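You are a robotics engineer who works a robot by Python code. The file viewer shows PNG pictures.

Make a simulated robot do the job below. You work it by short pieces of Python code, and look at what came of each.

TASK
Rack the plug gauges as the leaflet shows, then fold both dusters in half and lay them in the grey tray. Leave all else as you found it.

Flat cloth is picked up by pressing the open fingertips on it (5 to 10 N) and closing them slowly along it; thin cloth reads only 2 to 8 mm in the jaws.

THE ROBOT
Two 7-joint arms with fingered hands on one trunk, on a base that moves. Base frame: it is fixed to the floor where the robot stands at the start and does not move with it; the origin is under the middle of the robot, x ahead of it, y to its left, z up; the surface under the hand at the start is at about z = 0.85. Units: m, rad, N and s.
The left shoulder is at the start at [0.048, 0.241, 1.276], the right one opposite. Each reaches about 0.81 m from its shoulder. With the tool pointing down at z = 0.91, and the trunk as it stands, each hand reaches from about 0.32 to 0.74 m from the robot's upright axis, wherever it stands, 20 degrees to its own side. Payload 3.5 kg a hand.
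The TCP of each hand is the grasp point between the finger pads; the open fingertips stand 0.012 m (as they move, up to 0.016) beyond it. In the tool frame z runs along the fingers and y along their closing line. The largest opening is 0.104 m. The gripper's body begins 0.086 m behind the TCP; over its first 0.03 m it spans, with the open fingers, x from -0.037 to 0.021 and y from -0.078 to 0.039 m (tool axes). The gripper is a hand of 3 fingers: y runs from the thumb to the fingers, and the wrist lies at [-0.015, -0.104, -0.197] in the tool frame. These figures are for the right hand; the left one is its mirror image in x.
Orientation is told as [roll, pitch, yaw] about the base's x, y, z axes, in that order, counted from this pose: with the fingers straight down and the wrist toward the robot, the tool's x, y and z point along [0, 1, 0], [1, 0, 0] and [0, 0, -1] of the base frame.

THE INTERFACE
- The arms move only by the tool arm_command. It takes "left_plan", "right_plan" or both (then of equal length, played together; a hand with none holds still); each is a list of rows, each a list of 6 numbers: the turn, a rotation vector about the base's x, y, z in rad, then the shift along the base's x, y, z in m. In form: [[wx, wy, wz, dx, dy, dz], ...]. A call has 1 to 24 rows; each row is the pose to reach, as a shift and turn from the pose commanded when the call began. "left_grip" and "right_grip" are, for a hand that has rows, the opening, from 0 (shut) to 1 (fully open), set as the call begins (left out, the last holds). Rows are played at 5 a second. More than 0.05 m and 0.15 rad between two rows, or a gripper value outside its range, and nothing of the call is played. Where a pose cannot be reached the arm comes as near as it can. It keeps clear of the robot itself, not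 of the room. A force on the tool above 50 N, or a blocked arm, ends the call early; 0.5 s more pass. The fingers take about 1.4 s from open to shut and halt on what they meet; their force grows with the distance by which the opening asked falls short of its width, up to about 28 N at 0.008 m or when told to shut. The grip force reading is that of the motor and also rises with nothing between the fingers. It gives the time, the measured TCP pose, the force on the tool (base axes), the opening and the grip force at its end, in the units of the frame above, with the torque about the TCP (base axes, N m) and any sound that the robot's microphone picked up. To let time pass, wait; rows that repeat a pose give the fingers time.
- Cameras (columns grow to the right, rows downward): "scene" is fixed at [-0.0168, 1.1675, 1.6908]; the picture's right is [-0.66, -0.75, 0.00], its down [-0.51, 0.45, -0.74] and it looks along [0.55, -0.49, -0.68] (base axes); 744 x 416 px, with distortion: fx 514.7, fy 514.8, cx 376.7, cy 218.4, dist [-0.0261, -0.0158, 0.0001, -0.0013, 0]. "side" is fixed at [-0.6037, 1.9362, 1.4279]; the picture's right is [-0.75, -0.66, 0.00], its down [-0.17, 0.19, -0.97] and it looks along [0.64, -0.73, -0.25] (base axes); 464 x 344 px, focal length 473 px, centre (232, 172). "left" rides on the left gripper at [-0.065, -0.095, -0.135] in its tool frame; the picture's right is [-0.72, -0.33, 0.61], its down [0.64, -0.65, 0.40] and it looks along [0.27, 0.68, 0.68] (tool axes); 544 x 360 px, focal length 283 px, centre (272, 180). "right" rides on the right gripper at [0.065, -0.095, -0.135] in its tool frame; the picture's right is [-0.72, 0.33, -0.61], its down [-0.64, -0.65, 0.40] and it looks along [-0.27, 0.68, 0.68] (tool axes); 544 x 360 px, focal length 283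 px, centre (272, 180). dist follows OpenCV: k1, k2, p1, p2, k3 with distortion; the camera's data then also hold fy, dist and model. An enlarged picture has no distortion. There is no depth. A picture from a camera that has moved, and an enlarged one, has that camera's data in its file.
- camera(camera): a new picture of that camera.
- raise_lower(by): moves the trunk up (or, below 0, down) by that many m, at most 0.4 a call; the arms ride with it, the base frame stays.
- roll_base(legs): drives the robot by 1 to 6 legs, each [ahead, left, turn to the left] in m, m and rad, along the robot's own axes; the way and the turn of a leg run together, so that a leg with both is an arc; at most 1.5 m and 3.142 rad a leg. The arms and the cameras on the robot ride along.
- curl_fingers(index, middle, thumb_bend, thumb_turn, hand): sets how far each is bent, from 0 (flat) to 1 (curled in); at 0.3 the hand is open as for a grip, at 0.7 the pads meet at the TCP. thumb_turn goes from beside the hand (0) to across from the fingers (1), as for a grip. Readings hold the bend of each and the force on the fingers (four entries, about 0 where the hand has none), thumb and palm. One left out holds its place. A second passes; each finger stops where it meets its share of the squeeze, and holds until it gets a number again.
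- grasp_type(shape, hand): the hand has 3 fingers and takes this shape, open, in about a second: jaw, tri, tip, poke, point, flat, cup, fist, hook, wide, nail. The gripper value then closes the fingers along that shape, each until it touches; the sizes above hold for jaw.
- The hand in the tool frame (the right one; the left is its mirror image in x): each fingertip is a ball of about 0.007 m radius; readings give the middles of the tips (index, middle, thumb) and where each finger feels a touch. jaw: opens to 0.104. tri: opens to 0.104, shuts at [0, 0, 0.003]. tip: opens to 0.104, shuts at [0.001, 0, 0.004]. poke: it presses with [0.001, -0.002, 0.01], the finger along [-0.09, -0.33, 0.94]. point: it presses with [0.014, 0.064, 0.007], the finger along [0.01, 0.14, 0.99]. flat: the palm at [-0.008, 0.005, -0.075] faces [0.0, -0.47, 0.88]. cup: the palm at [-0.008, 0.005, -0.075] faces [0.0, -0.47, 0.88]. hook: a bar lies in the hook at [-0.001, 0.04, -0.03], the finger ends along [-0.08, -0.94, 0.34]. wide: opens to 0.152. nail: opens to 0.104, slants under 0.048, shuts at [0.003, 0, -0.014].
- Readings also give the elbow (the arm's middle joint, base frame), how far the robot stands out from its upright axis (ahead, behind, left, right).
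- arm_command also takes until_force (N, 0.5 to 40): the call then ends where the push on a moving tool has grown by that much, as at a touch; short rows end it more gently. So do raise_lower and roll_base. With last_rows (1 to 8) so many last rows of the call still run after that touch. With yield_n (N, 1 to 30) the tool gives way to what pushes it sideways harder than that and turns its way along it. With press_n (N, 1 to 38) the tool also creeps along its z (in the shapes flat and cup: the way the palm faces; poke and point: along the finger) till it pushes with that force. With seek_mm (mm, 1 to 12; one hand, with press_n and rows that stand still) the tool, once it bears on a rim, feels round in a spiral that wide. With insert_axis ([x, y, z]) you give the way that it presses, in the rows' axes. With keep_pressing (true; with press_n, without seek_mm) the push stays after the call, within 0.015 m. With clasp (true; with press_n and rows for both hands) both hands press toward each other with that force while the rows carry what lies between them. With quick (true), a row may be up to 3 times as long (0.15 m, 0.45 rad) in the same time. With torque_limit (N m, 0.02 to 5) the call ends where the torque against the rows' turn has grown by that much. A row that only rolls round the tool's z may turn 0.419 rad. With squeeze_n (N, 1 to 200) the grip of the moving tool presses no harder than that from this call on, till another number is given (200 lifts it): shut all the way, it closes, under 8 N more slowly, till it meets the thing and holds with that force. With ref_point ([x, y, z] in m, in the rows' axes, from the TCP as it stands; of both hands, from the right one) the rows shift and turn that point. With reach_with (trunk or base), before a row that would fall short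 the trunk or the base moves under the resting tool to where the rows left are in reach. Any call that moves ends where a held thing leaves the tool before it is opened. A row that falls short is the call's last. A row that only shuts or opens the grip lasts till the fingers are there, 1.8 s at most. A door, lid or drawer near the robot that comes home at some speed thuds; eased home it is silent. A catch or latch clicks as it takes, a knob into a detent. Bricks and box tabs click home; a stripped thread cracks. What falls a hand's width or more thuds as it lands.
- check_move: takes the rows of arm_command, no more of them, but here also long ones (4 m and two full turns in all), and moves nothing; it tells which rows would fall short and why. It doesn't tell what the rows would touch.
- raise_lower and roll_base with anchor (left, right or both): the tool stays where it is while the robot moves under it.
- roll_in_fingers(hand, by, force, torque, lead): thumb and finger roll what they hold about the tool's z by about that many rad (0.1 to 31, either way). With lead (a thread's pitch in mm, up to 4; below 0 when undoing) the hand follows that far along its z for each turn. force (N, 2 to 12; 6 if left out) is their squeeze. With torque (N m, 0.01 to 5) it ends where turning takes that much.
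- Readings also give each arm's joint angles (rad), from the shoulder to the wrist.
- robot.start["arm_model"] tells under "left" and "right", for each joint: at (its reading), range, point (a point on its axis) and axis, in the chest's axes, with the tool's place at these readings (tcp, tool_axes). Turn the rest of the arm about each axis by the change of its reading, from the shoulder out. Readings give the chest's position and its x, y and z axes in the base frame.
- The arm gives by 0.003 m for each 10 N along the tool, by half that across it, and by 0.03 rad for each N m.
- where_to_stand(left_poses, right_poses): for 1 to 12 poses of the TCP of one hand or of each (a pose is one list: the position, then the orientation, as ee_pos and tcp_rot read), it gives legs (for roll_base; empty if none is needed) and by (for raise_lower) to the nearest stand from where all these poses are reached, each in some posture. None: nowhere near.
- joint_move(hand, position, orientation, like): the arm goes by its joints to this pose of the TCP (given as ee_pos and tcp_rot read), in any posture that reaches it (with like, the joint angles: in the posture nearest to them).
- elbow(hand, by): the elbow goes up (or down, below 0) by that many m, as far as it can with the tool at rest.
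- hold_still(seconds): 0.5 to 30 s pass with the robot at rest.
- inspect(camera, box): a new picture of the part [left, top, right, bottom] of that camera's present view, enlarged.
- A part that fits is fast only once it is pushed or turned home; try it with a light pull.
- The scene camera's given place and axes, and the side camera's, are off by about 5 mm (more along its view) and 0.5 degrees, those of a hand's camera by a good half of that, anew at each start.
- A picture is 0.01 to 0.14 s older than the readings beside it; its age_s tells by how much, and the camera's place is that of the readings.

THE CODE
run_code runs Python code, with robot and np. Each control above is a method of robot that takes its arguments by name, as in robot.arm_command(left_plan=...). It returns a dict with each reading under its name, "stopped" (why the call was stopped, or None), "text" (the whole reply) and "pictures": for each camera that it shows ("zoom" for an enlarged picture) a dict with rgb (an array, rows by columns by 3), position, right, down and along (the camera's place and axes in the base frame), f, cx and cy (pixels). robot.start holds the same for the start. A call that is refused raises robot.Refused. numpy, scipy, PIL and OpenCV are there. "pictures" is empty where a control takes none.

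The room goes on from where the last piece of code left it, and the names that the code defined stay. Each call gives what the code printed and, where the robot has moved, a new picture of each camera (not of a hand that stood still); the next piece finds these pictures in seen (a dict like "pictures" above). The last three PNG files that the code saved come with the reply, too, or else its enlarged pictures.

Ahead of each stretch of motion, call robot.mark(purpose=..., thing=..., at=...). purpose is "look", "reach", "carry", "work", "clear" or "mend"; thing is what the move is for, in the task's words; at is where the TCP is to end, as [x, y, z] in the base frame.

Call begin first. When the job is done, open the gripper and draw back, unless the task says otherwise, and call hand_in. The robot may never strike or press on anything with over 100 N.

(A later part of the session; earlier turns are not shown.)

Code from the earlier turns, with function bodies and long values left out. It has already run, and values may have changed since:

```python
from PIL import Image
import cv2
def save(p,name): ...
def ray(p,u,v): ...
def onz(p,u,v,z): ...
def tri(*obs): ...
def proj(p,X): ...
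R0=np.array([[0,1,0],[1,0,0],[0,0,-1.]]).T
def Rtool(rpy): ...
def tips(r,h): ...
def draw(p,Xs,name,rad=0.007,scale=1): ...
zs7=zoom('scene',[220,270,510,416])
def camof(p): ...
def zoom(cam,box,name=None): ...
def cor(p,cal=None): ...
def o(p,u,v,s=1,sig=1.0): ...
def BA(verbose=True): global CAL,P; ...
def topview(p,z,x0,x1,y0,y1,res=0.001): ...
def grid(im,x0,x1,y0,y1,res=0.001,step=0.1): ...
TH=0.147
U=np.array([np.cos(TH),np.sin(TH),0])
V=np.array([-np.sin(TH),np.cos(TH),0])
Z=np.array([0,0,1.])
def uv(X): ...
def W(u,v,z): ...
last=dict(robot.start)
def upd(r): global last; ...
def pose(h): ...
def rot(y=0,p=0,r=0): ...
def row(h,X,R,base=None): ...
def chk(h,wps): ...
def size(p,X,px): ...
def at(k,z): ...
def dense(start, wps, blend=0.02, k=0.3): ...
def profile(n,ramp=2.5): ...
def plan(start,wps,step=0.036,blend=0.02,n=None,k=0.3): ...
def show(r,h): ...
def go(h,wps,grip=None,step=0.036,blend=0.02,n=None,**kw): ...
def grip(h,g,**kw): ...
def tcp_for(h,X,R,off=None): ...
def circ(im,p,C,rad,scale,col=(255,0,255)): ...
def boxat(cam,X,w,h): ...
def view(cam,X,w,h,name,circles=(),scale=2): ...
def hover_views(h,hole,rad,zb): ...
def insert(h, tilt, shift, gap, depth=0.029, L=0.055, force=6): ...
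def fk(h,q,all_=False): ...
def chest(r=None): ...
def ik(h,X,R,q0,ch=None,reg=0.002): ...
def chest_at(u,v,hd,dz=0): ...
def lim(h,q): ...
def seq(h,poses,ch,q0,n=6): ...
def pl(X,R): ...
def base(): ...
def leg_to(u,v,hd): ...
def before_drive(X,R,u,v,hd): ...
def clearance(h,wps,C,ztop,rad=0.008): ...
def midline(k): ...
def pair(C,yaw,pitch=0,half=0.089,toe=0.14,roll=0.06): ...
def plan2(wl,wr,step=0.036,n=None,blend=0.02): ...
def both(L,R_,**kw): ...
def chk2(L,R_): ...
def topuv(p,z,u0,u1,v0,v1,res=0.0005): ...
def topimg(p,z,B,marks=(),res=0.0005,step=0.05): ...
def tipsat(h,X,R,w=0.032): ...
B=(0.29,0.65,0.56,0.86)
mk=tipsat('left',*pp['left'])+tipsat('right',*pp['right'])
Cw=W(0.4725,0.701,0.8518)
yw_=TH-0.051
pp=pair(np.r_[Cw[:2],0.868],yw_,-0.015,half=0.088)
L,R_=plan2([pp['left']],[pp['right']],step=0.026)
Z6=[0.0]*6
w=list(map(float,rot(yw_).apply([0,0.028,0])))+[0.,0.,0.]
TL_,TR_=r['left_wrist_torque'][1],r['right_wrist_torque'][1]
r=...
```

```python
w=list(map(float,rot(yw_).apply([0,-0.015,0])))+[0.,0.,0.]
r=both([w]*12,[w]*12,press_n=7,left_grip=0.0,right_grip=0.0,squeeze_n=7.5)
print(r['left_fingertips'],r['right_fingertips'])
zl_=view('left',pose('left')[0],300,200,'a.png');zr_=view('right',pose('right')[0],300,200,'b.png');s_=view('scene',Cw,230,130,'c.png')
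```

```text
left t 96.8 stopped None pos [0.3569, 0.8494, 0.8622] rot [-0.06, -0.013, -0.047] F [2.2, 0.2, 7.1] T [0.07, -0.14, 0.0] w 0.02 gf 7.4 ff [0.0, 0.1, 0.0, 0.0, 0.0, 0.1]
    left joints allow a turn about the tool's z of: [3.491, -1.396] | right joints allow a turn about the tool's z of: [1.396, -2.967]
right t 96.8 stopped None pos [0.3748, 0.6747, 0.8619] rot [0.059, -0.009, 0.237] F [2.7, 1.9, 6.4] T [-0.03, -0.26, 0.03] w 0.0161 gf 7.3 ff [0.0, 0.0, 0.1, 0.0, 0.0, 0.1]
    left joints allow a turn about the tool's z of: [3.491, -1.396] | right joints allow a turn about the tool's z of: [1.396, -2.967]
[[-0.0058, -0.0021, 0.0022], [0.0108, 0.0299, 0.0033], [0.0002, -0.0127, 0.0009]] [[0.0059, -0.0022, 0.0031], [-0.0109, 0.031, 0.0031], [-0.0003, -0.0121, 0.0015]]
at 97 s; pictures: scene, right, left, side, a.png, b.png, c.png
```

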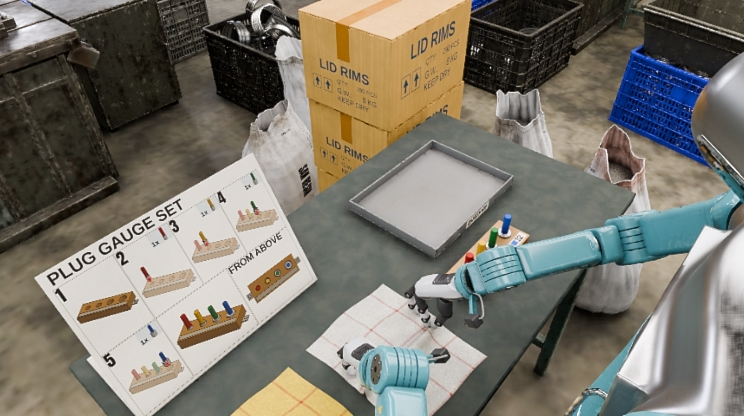

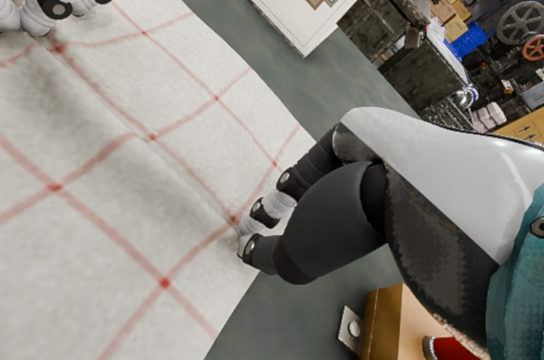

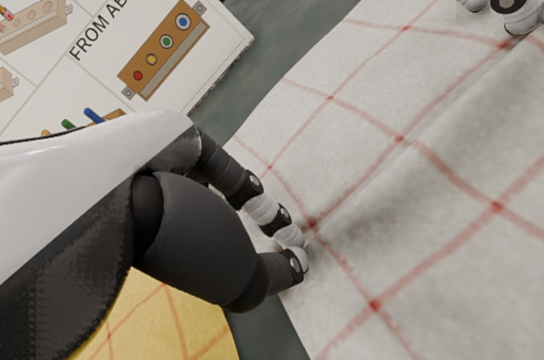

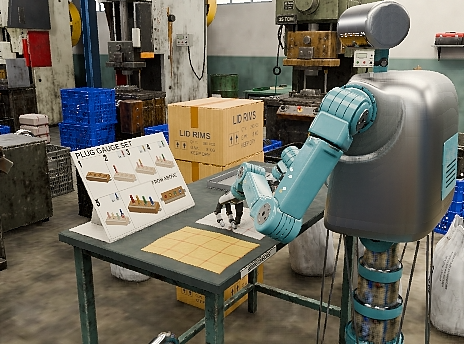

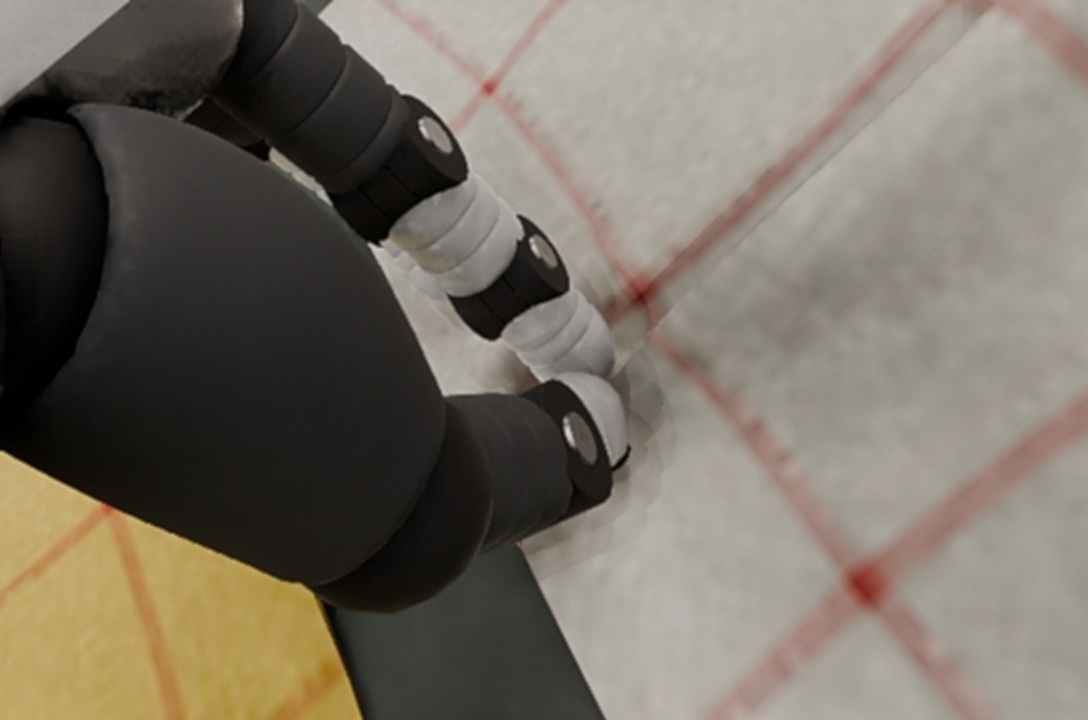

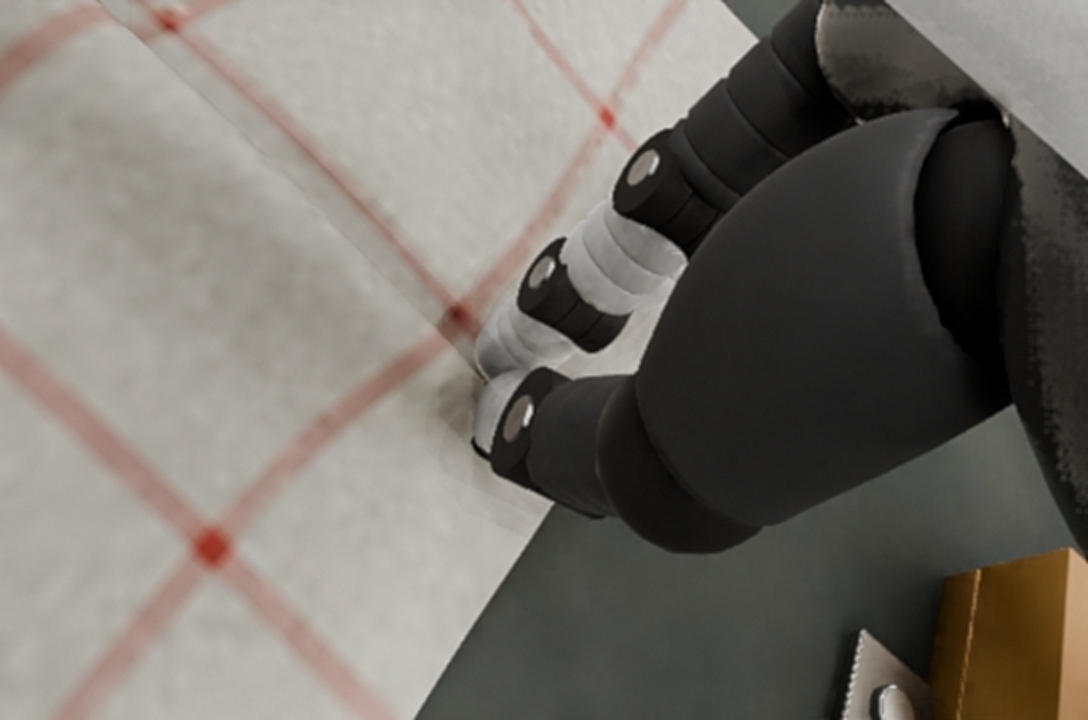

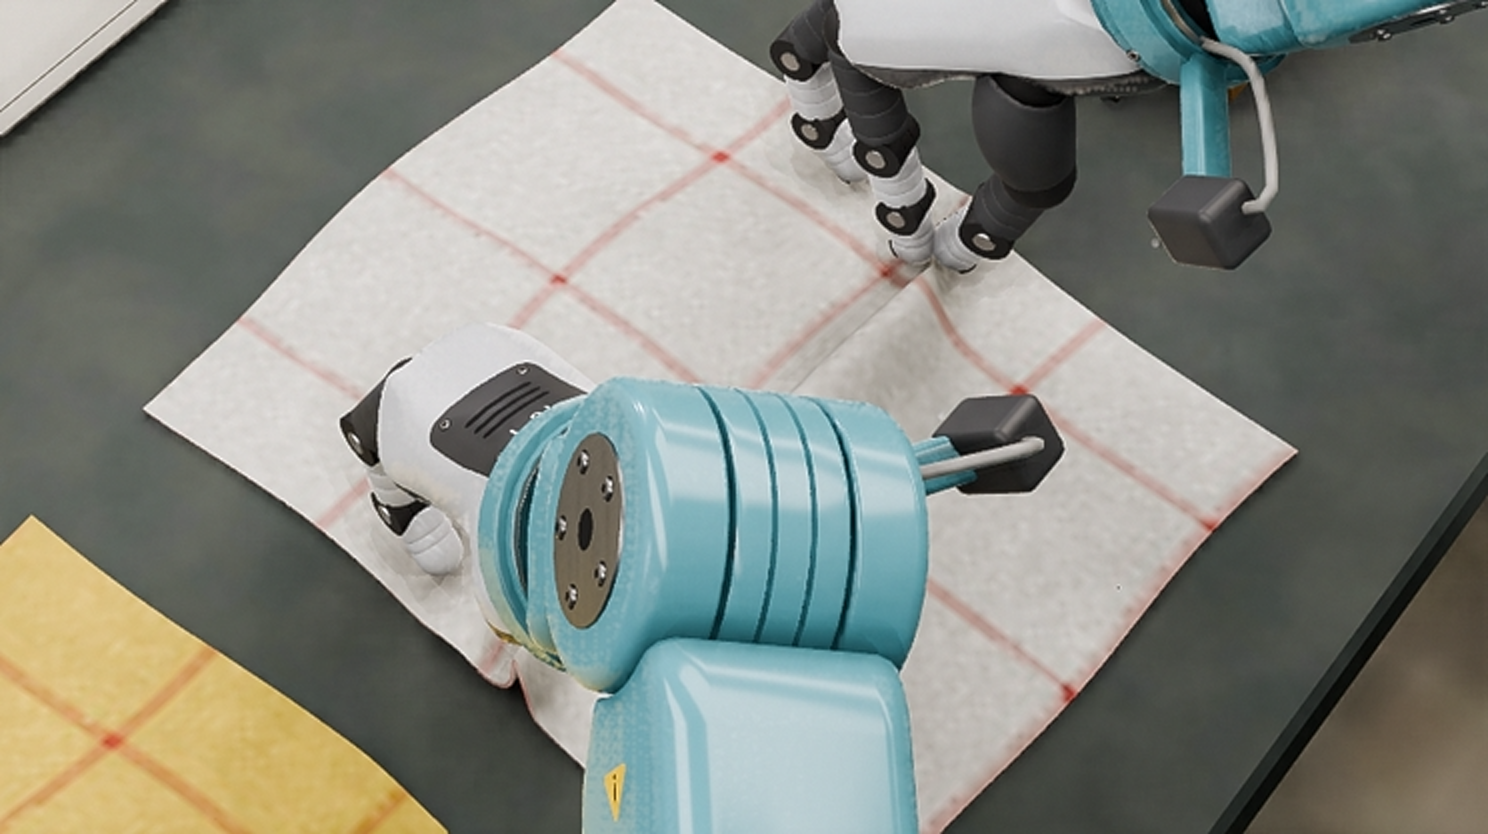

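```python
robot.mark(purpose='mend',thing='white duster',at=list(map(float,pose('right')[0])))
wl_=list(map(float,rot(yw_-0.14).apply([0.085,-0.002,0])))+[0.,0.,0.];wr_=list(map(float,rot(yw_+0.14).apply([-0.085,-0.002,0])))+[0.,0.,0.]
f=[0,0,0,0.3,0.7,1,1]
L=[[a*k for a in wl_] for k in f];R_=[[a*k for a in wr_] for k in f];print(chk2(L,R_))
r=both(L,R_,left_grip=0.5,right_grip=0.5,squeeze_n=200,press_n=7)
print(tips(r,'left'),tips(r,'right'))
s_=view('scene',Cw,230,130,'c.png')
pl1=dict(robot.camera(camera='left')['pictures']['left'],cam='left');pr1=dict(robot.camera(camera='right')['pictures']['right'],cam='right')
mk=list(tips(r,'left'))+list(tips(r,'right'))
Image.fromarray(np.hstack([topimg(s_,0.8518,B,mk),topimg(pr1,0.8518,B,mk),topimg(pl1,0.8518,B,mk)])).save('a.png')
```

```text
every row is in reach
left t 99.6 stopped None pos [0.3575, 0.8489, 0.8629] rot [0.024, -0.013, -0.047] F [3.2, -0.9, 8.5] T [0.04, 0.06, -0.03] w 0.0389 gf 0.7 ff [0.2, 0.0, 0.1, 0.0, 3.7, 0.0]
    left joints allow a turn about the tool's z of: [3.491, -1.396] | right joints allow a turn about the tool's z of: [1.222, -2.793]
right t 99.6 stopped None pos [0.3737, 0.6753, 0.8626] rot [-0.018, -0.009, 0.241] F [1.7, 1.3, 6.1] T [0.0, 0.08, -0.01] w 0.0318 gf 0.7 ff [0.0, 0.1, 0.0, 0.0, 0.0, 0.0]
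    left joints allow a turn about the tool's z of: [3.491, -1.396] | right joints allow a turn about the tool's z of: [1.222, -2.793]
[[0.3837 0.8418 0.86  ]
 [0.3857 0.8582 0.8587]
 [0.3339 0.8492 0.8598]] [[0.3964 0.6861 0.8584]
 [0.397  0.6698 0.8603]
 [0.3547 0.6721 0.8605]]
at 100 s; pictures: scene, right, left, side, c.png, a.png
```

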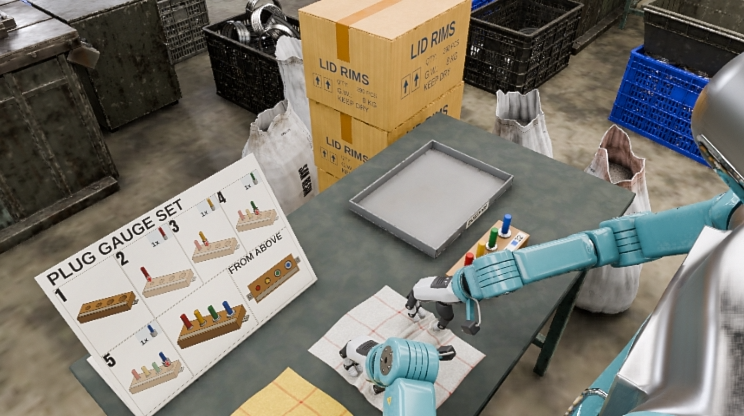

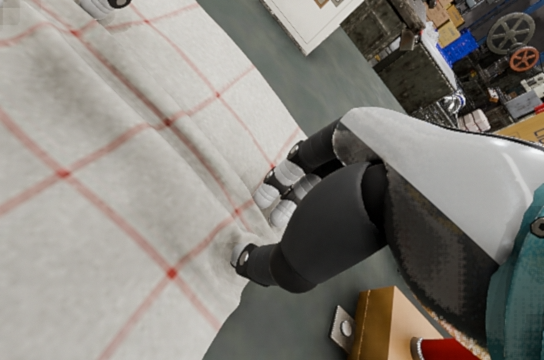

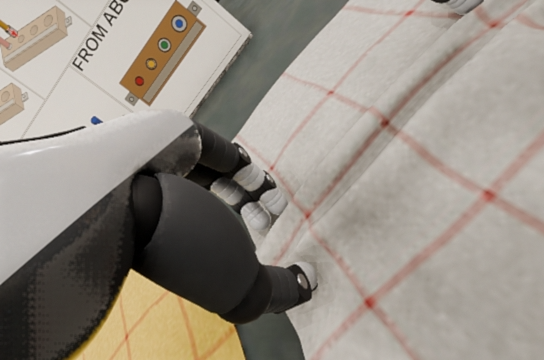

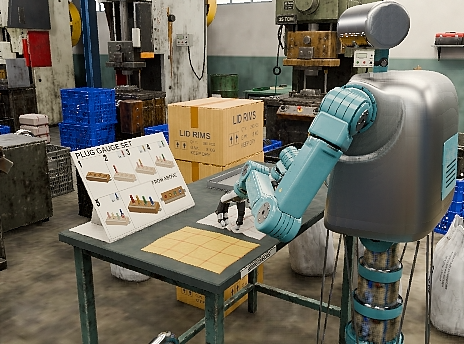

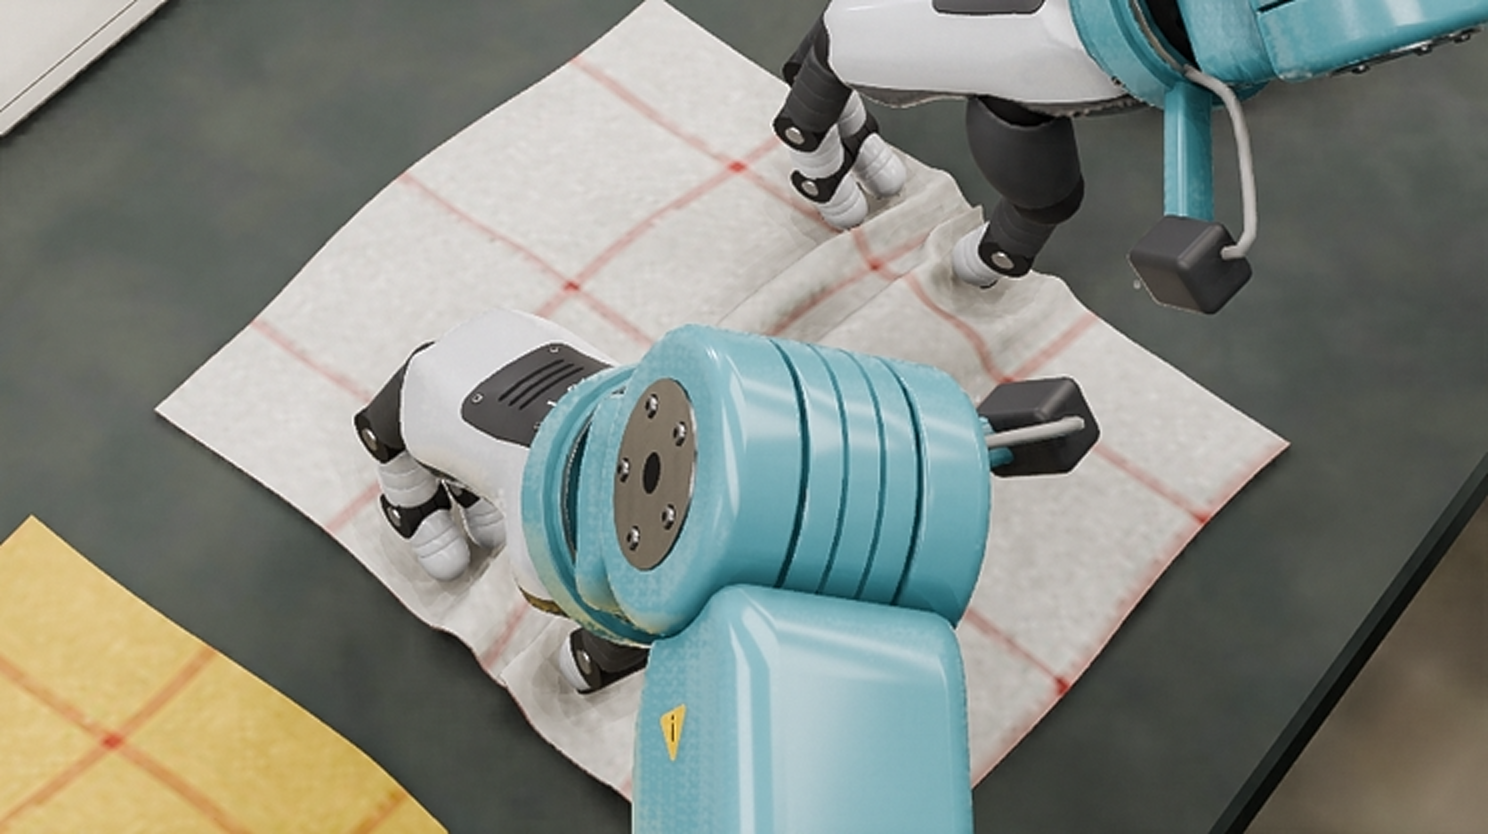

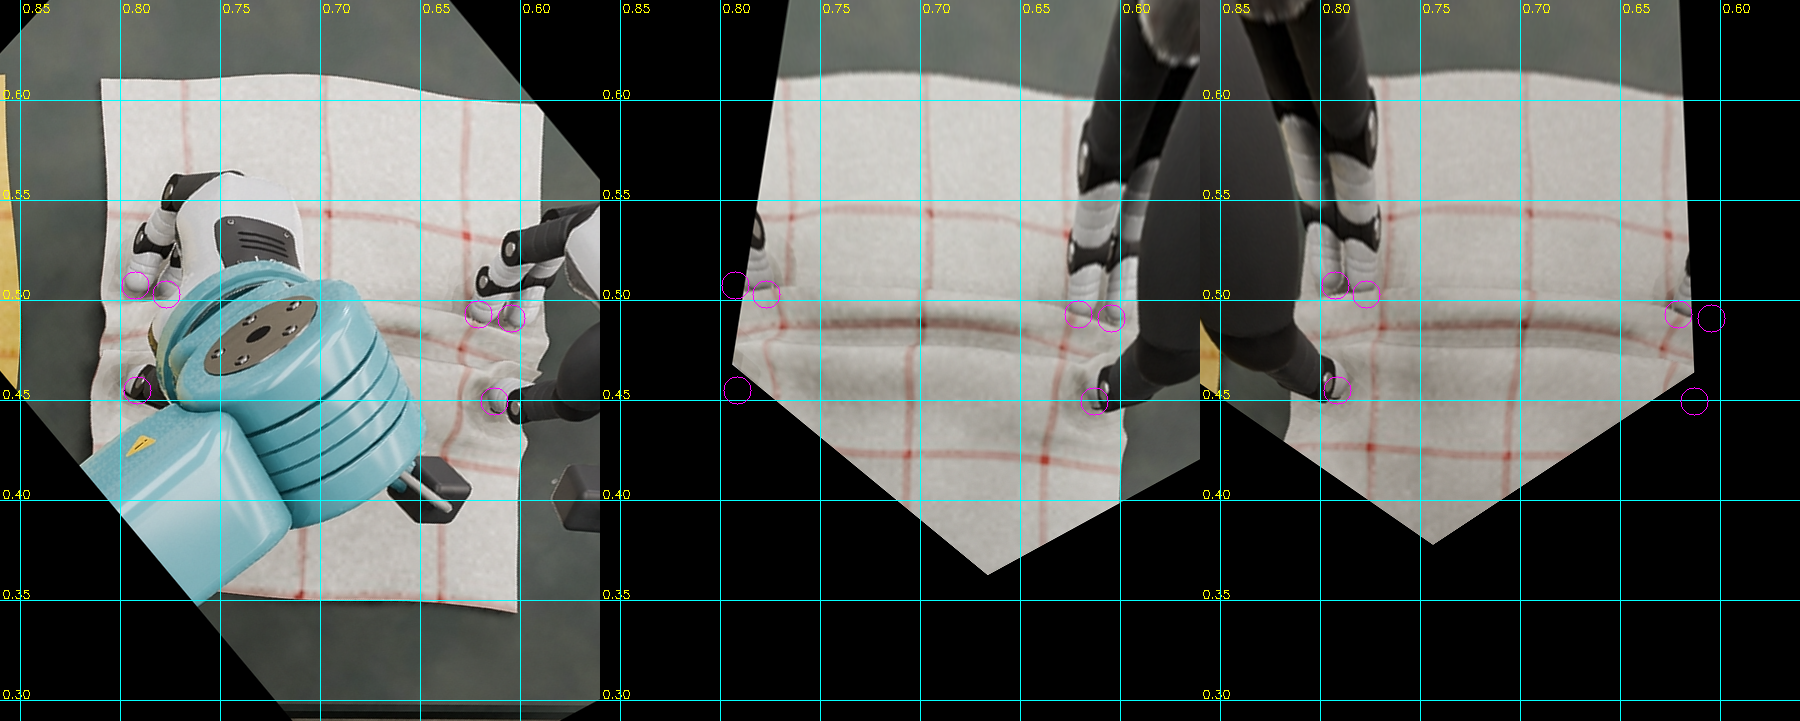

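```python
r=both([Z6]*6,[Z6]*6,left_grip=0.7,right_grip=0.7,press_n=3.5)
print(tips(r,'left'),tips(r,'right'))
def look3(B,C,z=0.8518,name='a.png',sname='c.png',extra=()):
    global s_,pl1,pr1
    s_=view('scene',C,250,140,sname)
    pl1=dict(robot.camera(camera='left')['pictures']['left'],cam='left');pr1=dict(robot.camera(camera='right')['pictures']['right'],cam='right')
    mk=list(tips(last,'left'))+list(tips(last,'right'))+list(extra)
    Image.fromarray(np.hstack([topimg(s_,z,B,mk),topimg(pr1,z,B,mk),topimg(pl1,z,B,mk)])).save(name)
look3(B,Cw)
```

```text
left t 102.0 stopped None pos [0.3554, 0.8499, 0.8621] rot [0.025, -0.008, -0.045] F [1.8, -1.0, 3.0] T [-0.02, -0.01, 0.02] w 0.0424 gf 1.7 ff [0.0, 0.0, 0.0, 0.0, 0.5, 0.0]
    left joints allow a turn about the tool's z of: [3.491, -1.396] | right joints allow a turn about the tool's z of: [1.222, -2.793]
right t 102.0 stopped None pos [0.3708, 0.6743, 0.8631] rot [-0.03, -0.003, 0.241] F [-1.3, 0.3, 1.5] T [-0.01, 0.08, -0.05] w 0.047 gf 1.2 ff [0.0, 0.0, 0.0, 0.1, 0.0, 0.0]
    left joints allow a turn about the tool's z of: [3.491, -1.396] | right joints allow a turn about the tool's z of: [1.222, -2.793]
[[0.3846 0.8436 0.8596]
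 [0.3866 0.8588 0.8585]
 [0.3313 0.8498 0.8594]] [[0.3965 0.6869 0.8588]
 [0.4023 0.6706 0.86  ]
 [0.3382 0.6673 0.8604]]
at 102 s; pictures: scene, right, left, side, c.png, a.png
```

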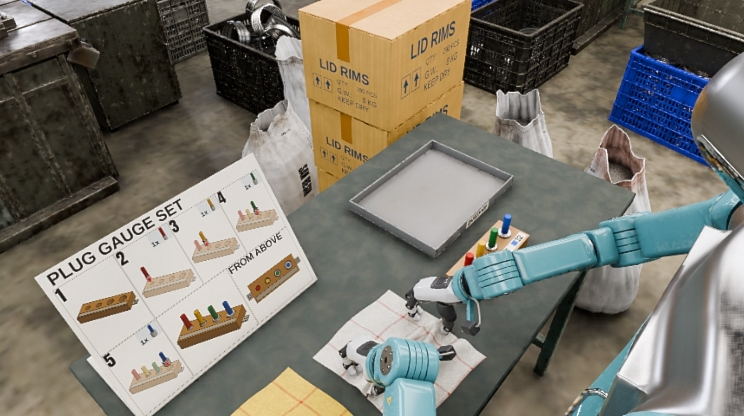

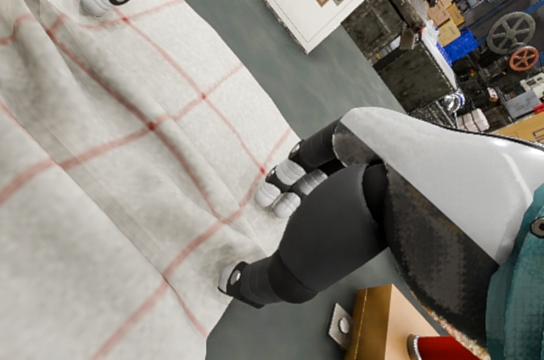

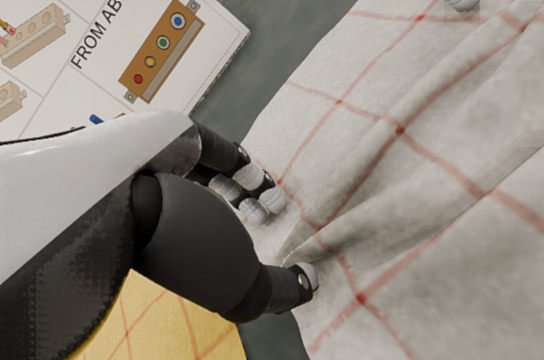

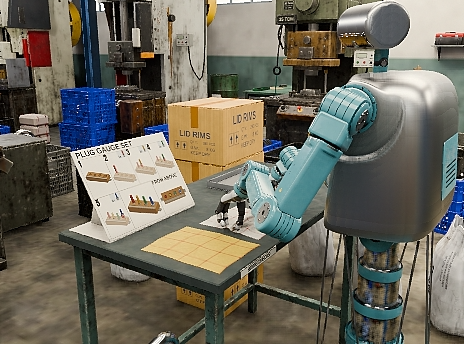

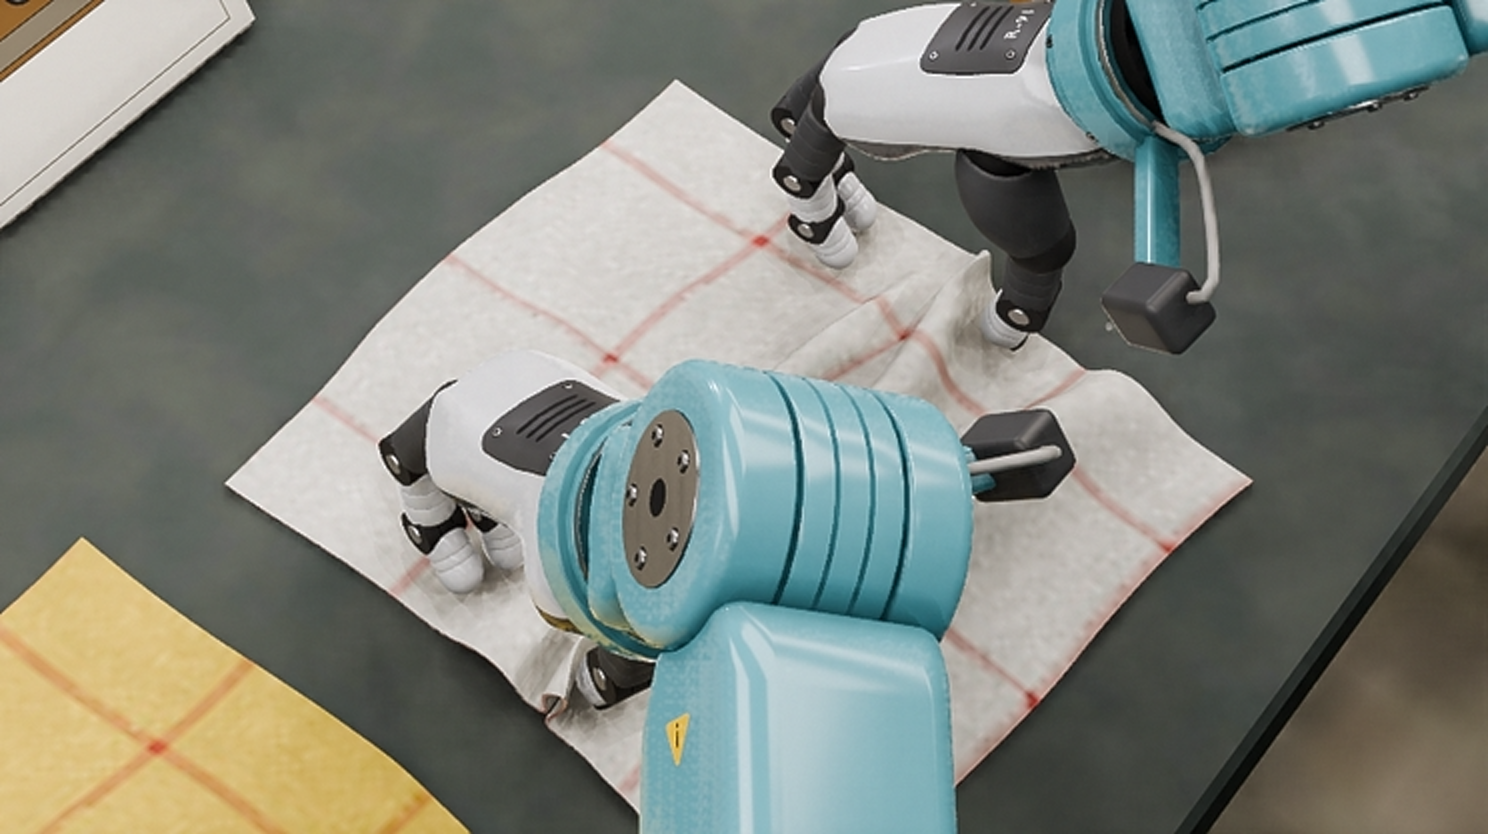

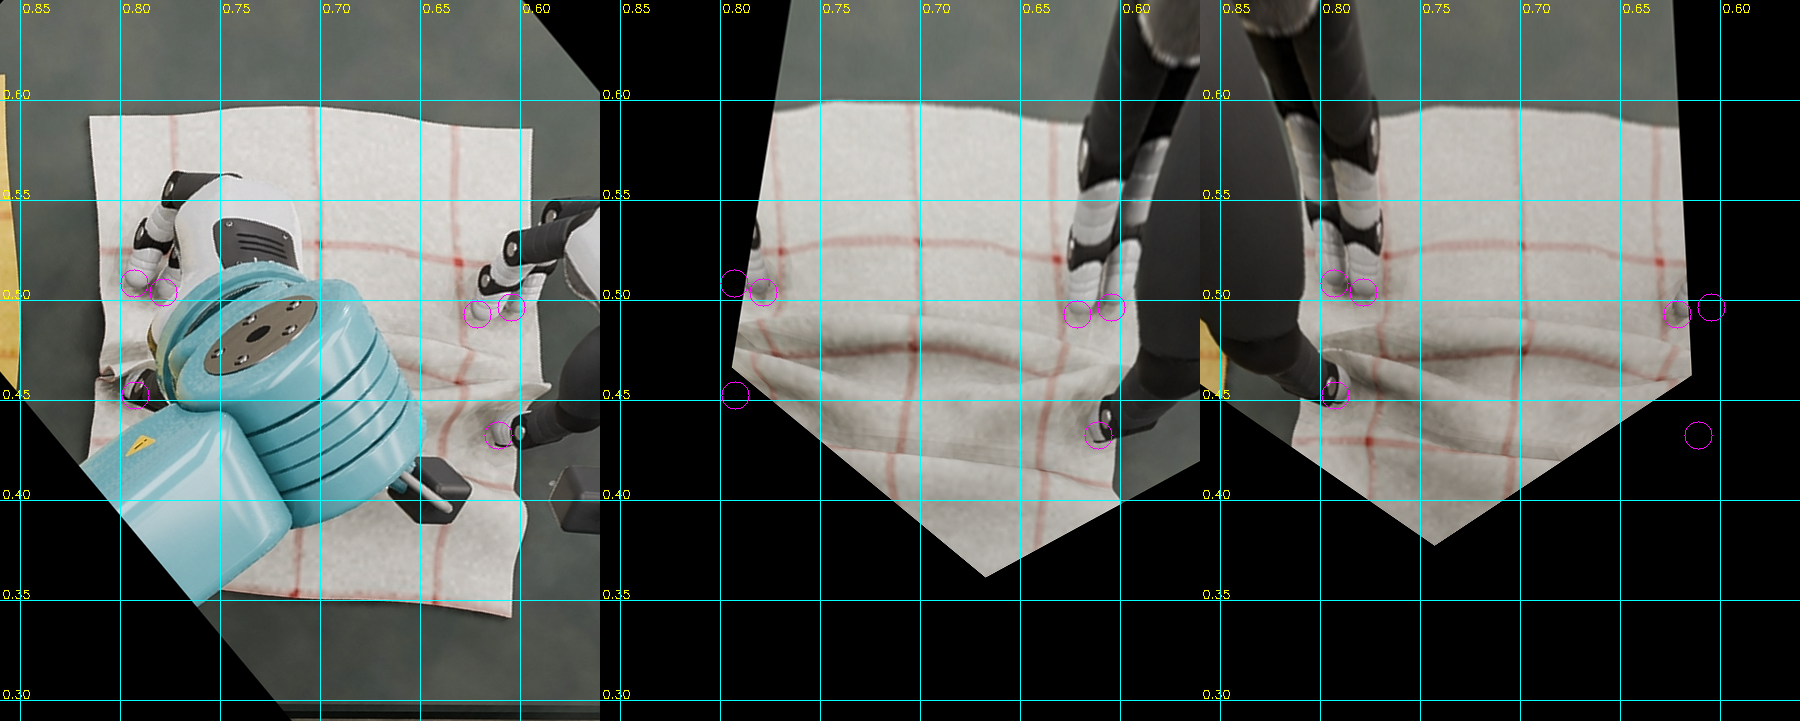

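```python
def pairm(C,yaw,pitch=-0.004,half=0.088,roll=-0.02): return pair(C,yaw,pitch,half,0.14,roll)
ydir=rot(TH-0.04).apply([1,0,0])
XL,RL=pose('left');XR,RR=pose('right')
D0=pairm(W(0.5555,0.701,0.867),TH-0.035)
robot.mark(purpose='mend',thing='white duster',at=list(map(float,D0['right'][0]+0.06*ydir)))
r=both([[0,0,0,0,0,z] for z in(0.006,0.016,0.024)],[[0,0,0,0,0,z] for z in(0.006,0.016,0.024)],left_grip=0.43,right_grip=0.43)
wl=[(D0['left'][0]+[0,0,0.018],D0['left'][1],0.015),D0['left']];wr=[(D0['right'][0]+[0,0,0.018],D0['right'][1],0.015),D0['right']]
L,R_=plan2(wl,wr,step=0.024);print(chk2(L,R_))
r=both(L,R_,left_grip=0.27,right_grip=0.27)
look3((0.29,0.68,0.56,0.86),Cw)
```

```text
left t 103.0 stopped stopped in row 3 (right hand): the held thing left the tool; the commanded pose is now the measured one pos [0.3549, 0.8492, 0.8655] rot [0.024, -0.002, -0.045] F [0.1, 0.0, 0.9] T [0.01, -0.01, 0.02] w 0.0445 gf 0.0 ff [0.0, 0.0, 0.0, 0.0, 0.1, 0.0]
    left joints allow a turn about the tool's z of: [3.491, -1.396] | right joints allow a turn about the tool's z of: [1.222, -2.967] | stopped in row 3 (right hand): the held thing left the tool; the commanded pose is now the measured one
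right t 103.0 stopped stopped in row 3 (right hand): the held thing left the tool; the commanded pose is now the measured one pos [0.3723, 0.6743, 0.8673] rot [-0.032, -0.005, 0.241] F [0.6, 0.2, 0.4] T [0.01, 0.01, -0.01] w 0.0444 gf 0.1 ff [0.1, 0.0, 0.1, 0.1, 0.1, 0.0]
    left joints allow a turn about the tool's z of: [3.491, -1.396] | right joints allow a turn about the tool's z of: [1.222, -2.967] | stopped in row 3 (right hand): the held thing left the tool; the commanded pose is now the measured one
every row is in reach
left t 104.9 stopped None pos [0.4372, 0.8631, 0.868] rot [0.02, -0.005, -0.026] F [-0.2, -0.6, 0.4] T [-0.01, -0.01, -0.04] w 0.0255 gf 0.1 ff [0.0, 0.1, 0.0, 0.0, 0.0, 0.0]
    left joints allow a turn about the tool's z of: [1.745, -1.745] | right joints allow a turn about the tool's z of: [1.571, -1.745]
right t 104.9 stopped None pos [0.4564, 0.6874, 0.8662] rot [-0.018, -0.004, 0.247] F [0.7, 0.0, -0.6] T [-0.03, -0.02, -0.01] w 0.0258 gf 0.1 ff [0.0, 0.0, 0.0, 0.0, 0.0, 0.0]
    left joints allow a turn about the tool's z of: [1.745, -1.745] | right joints allow a turn about the tool's z of: [1.571, -1.745]
at 105 s; pictures: scene, right, left, side, c.png, a.png
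```

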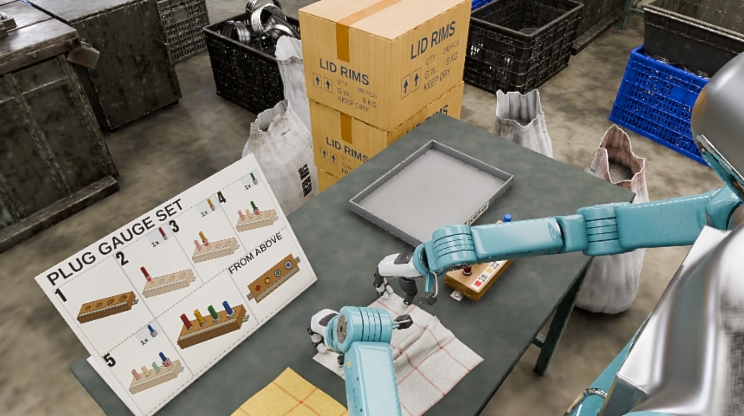

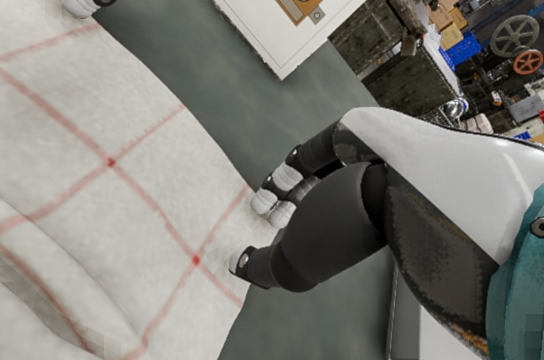

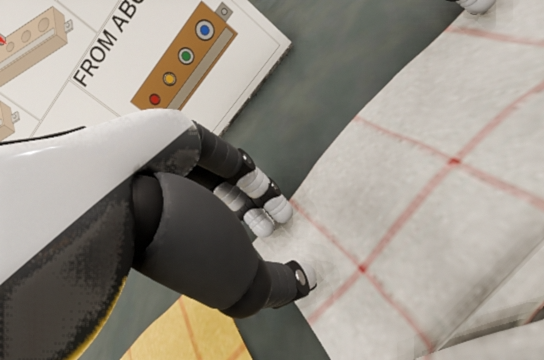

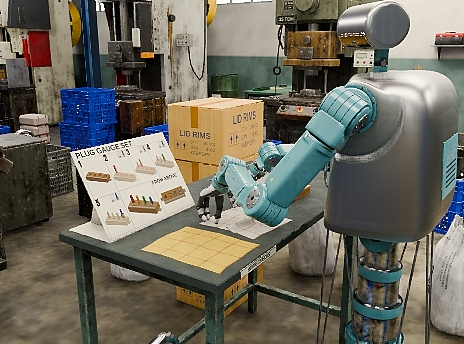

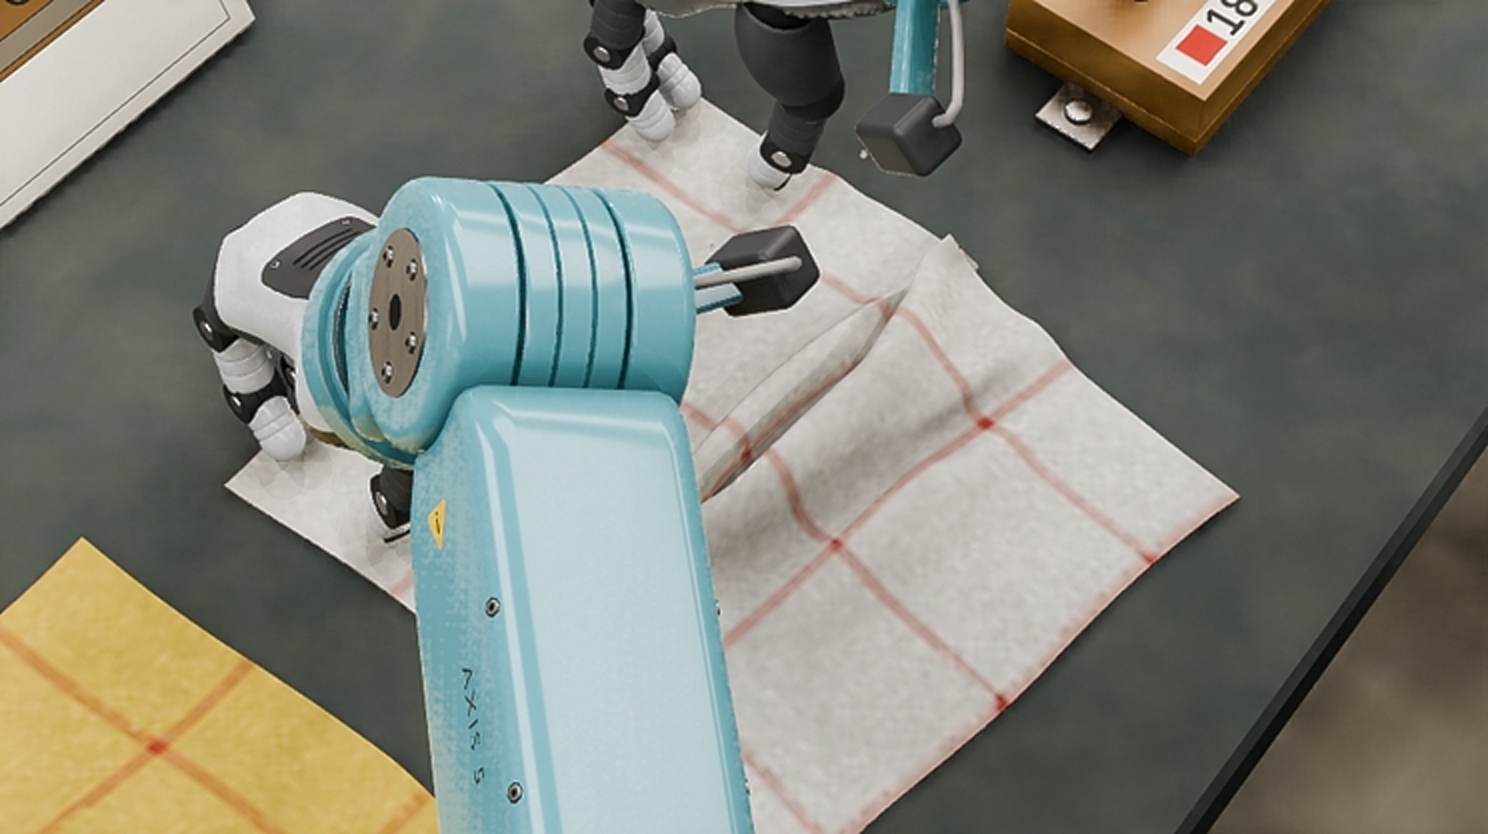

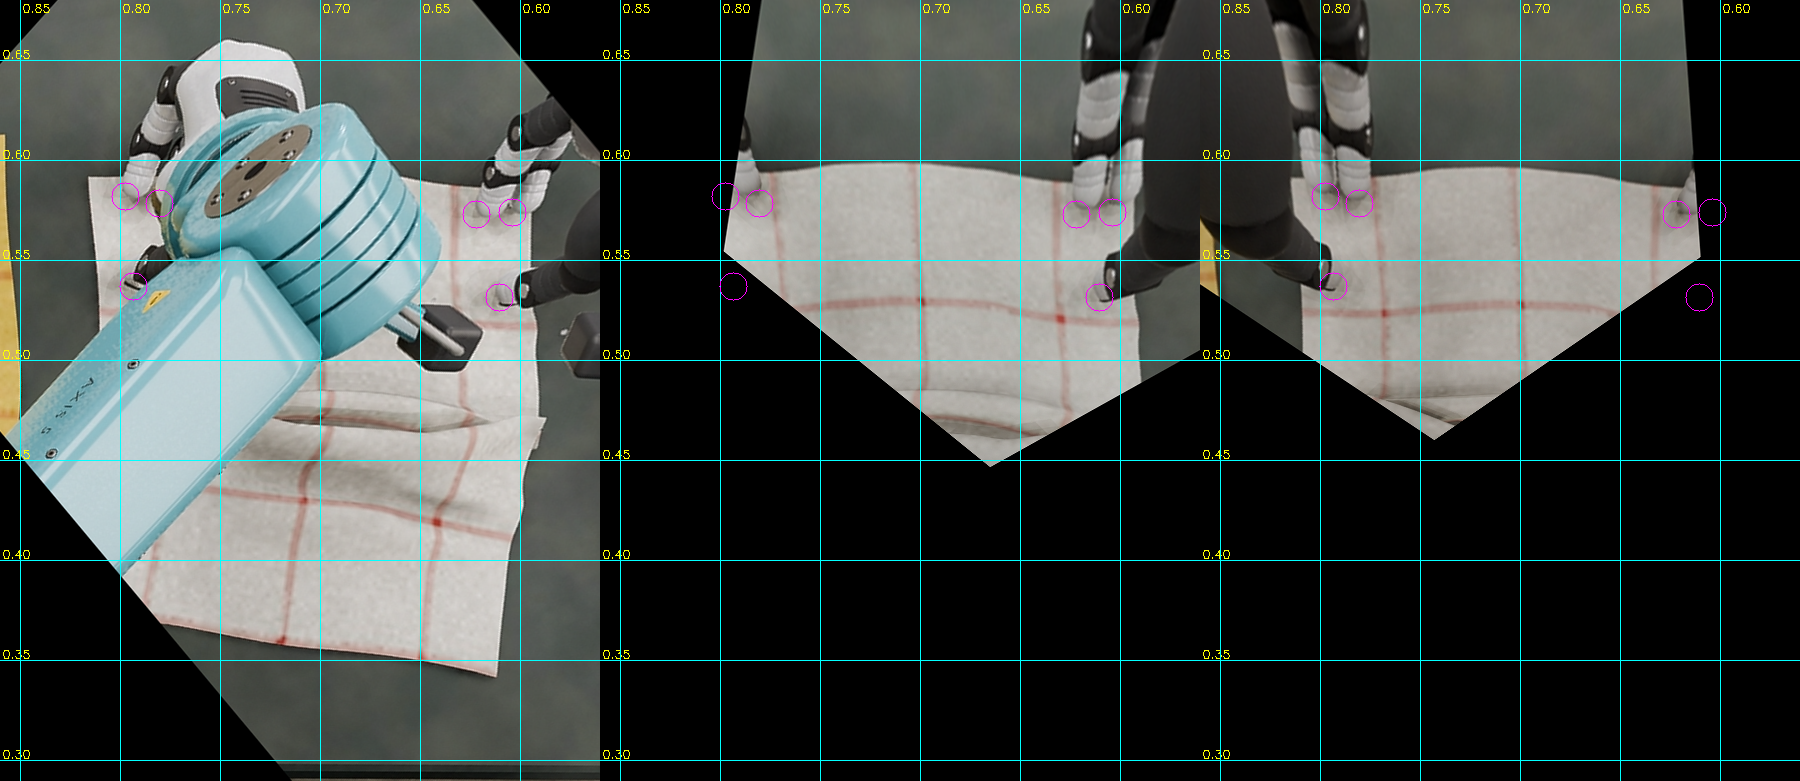

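```python
rows=[Z6]*4+[[0.,0.,0.]+list(map(float,0.072*t*ydir)) for t in profile(8)]
r=both(rows,rows,press_n=4)
print(r['left_fingertips'],r['right_fingertips'])
look3((0.32,0.70,0.56,0.86),Cw+0.04*U)
b=view('side',Cw+0.04*U,130,97,'b.png')
```

```text
left t 107.9 stopped None pos [0.5094, 0.8699, 0.8632] rot [0.02, -0.008, -0.029] F [-0.3, -0.1, 0.9] T [0.0, 0.0, -0.04] w 0.0295 gf 0.1 ff [0.1, 0.1, 0.0, 0.0, 0.1, 0.0]
    left joints allow a turn about the tool's z of: [1.047, -1.047] | right joints allow a turn about the tool's z of: [0.873, -0.873]
right t 107.9 stopped None pos [0.5278, 0.6967, 0.8613] rot [-0.018, -0.004, 0.247] F [-0.7, 0.7, 1.8] T [-0.02, 0.04, 0.03] w 0.0255 gf 1.6 ff [0.0, 0.0, 0.0, 0.1, 0.0, 0.1]
    left joints allow a turn about the tool's z of: [1.047, -1.047] | right joints allow a turn about the tool's z of: [0.873, -0.873]
[[-0.0061, 0.023, 0.0041], [0.0111, 0.0211, 0.0036], [-0.0002, -0.02, 0.0019]] [[0.0059, 0.0191, 0.0028], [-0.0108, 0.0187, 0.0034], [-0.0001, -0.0181, 0.0029]]
at 108 s; pictures: scene, right, left, side, c.png, a.png, b.png
```

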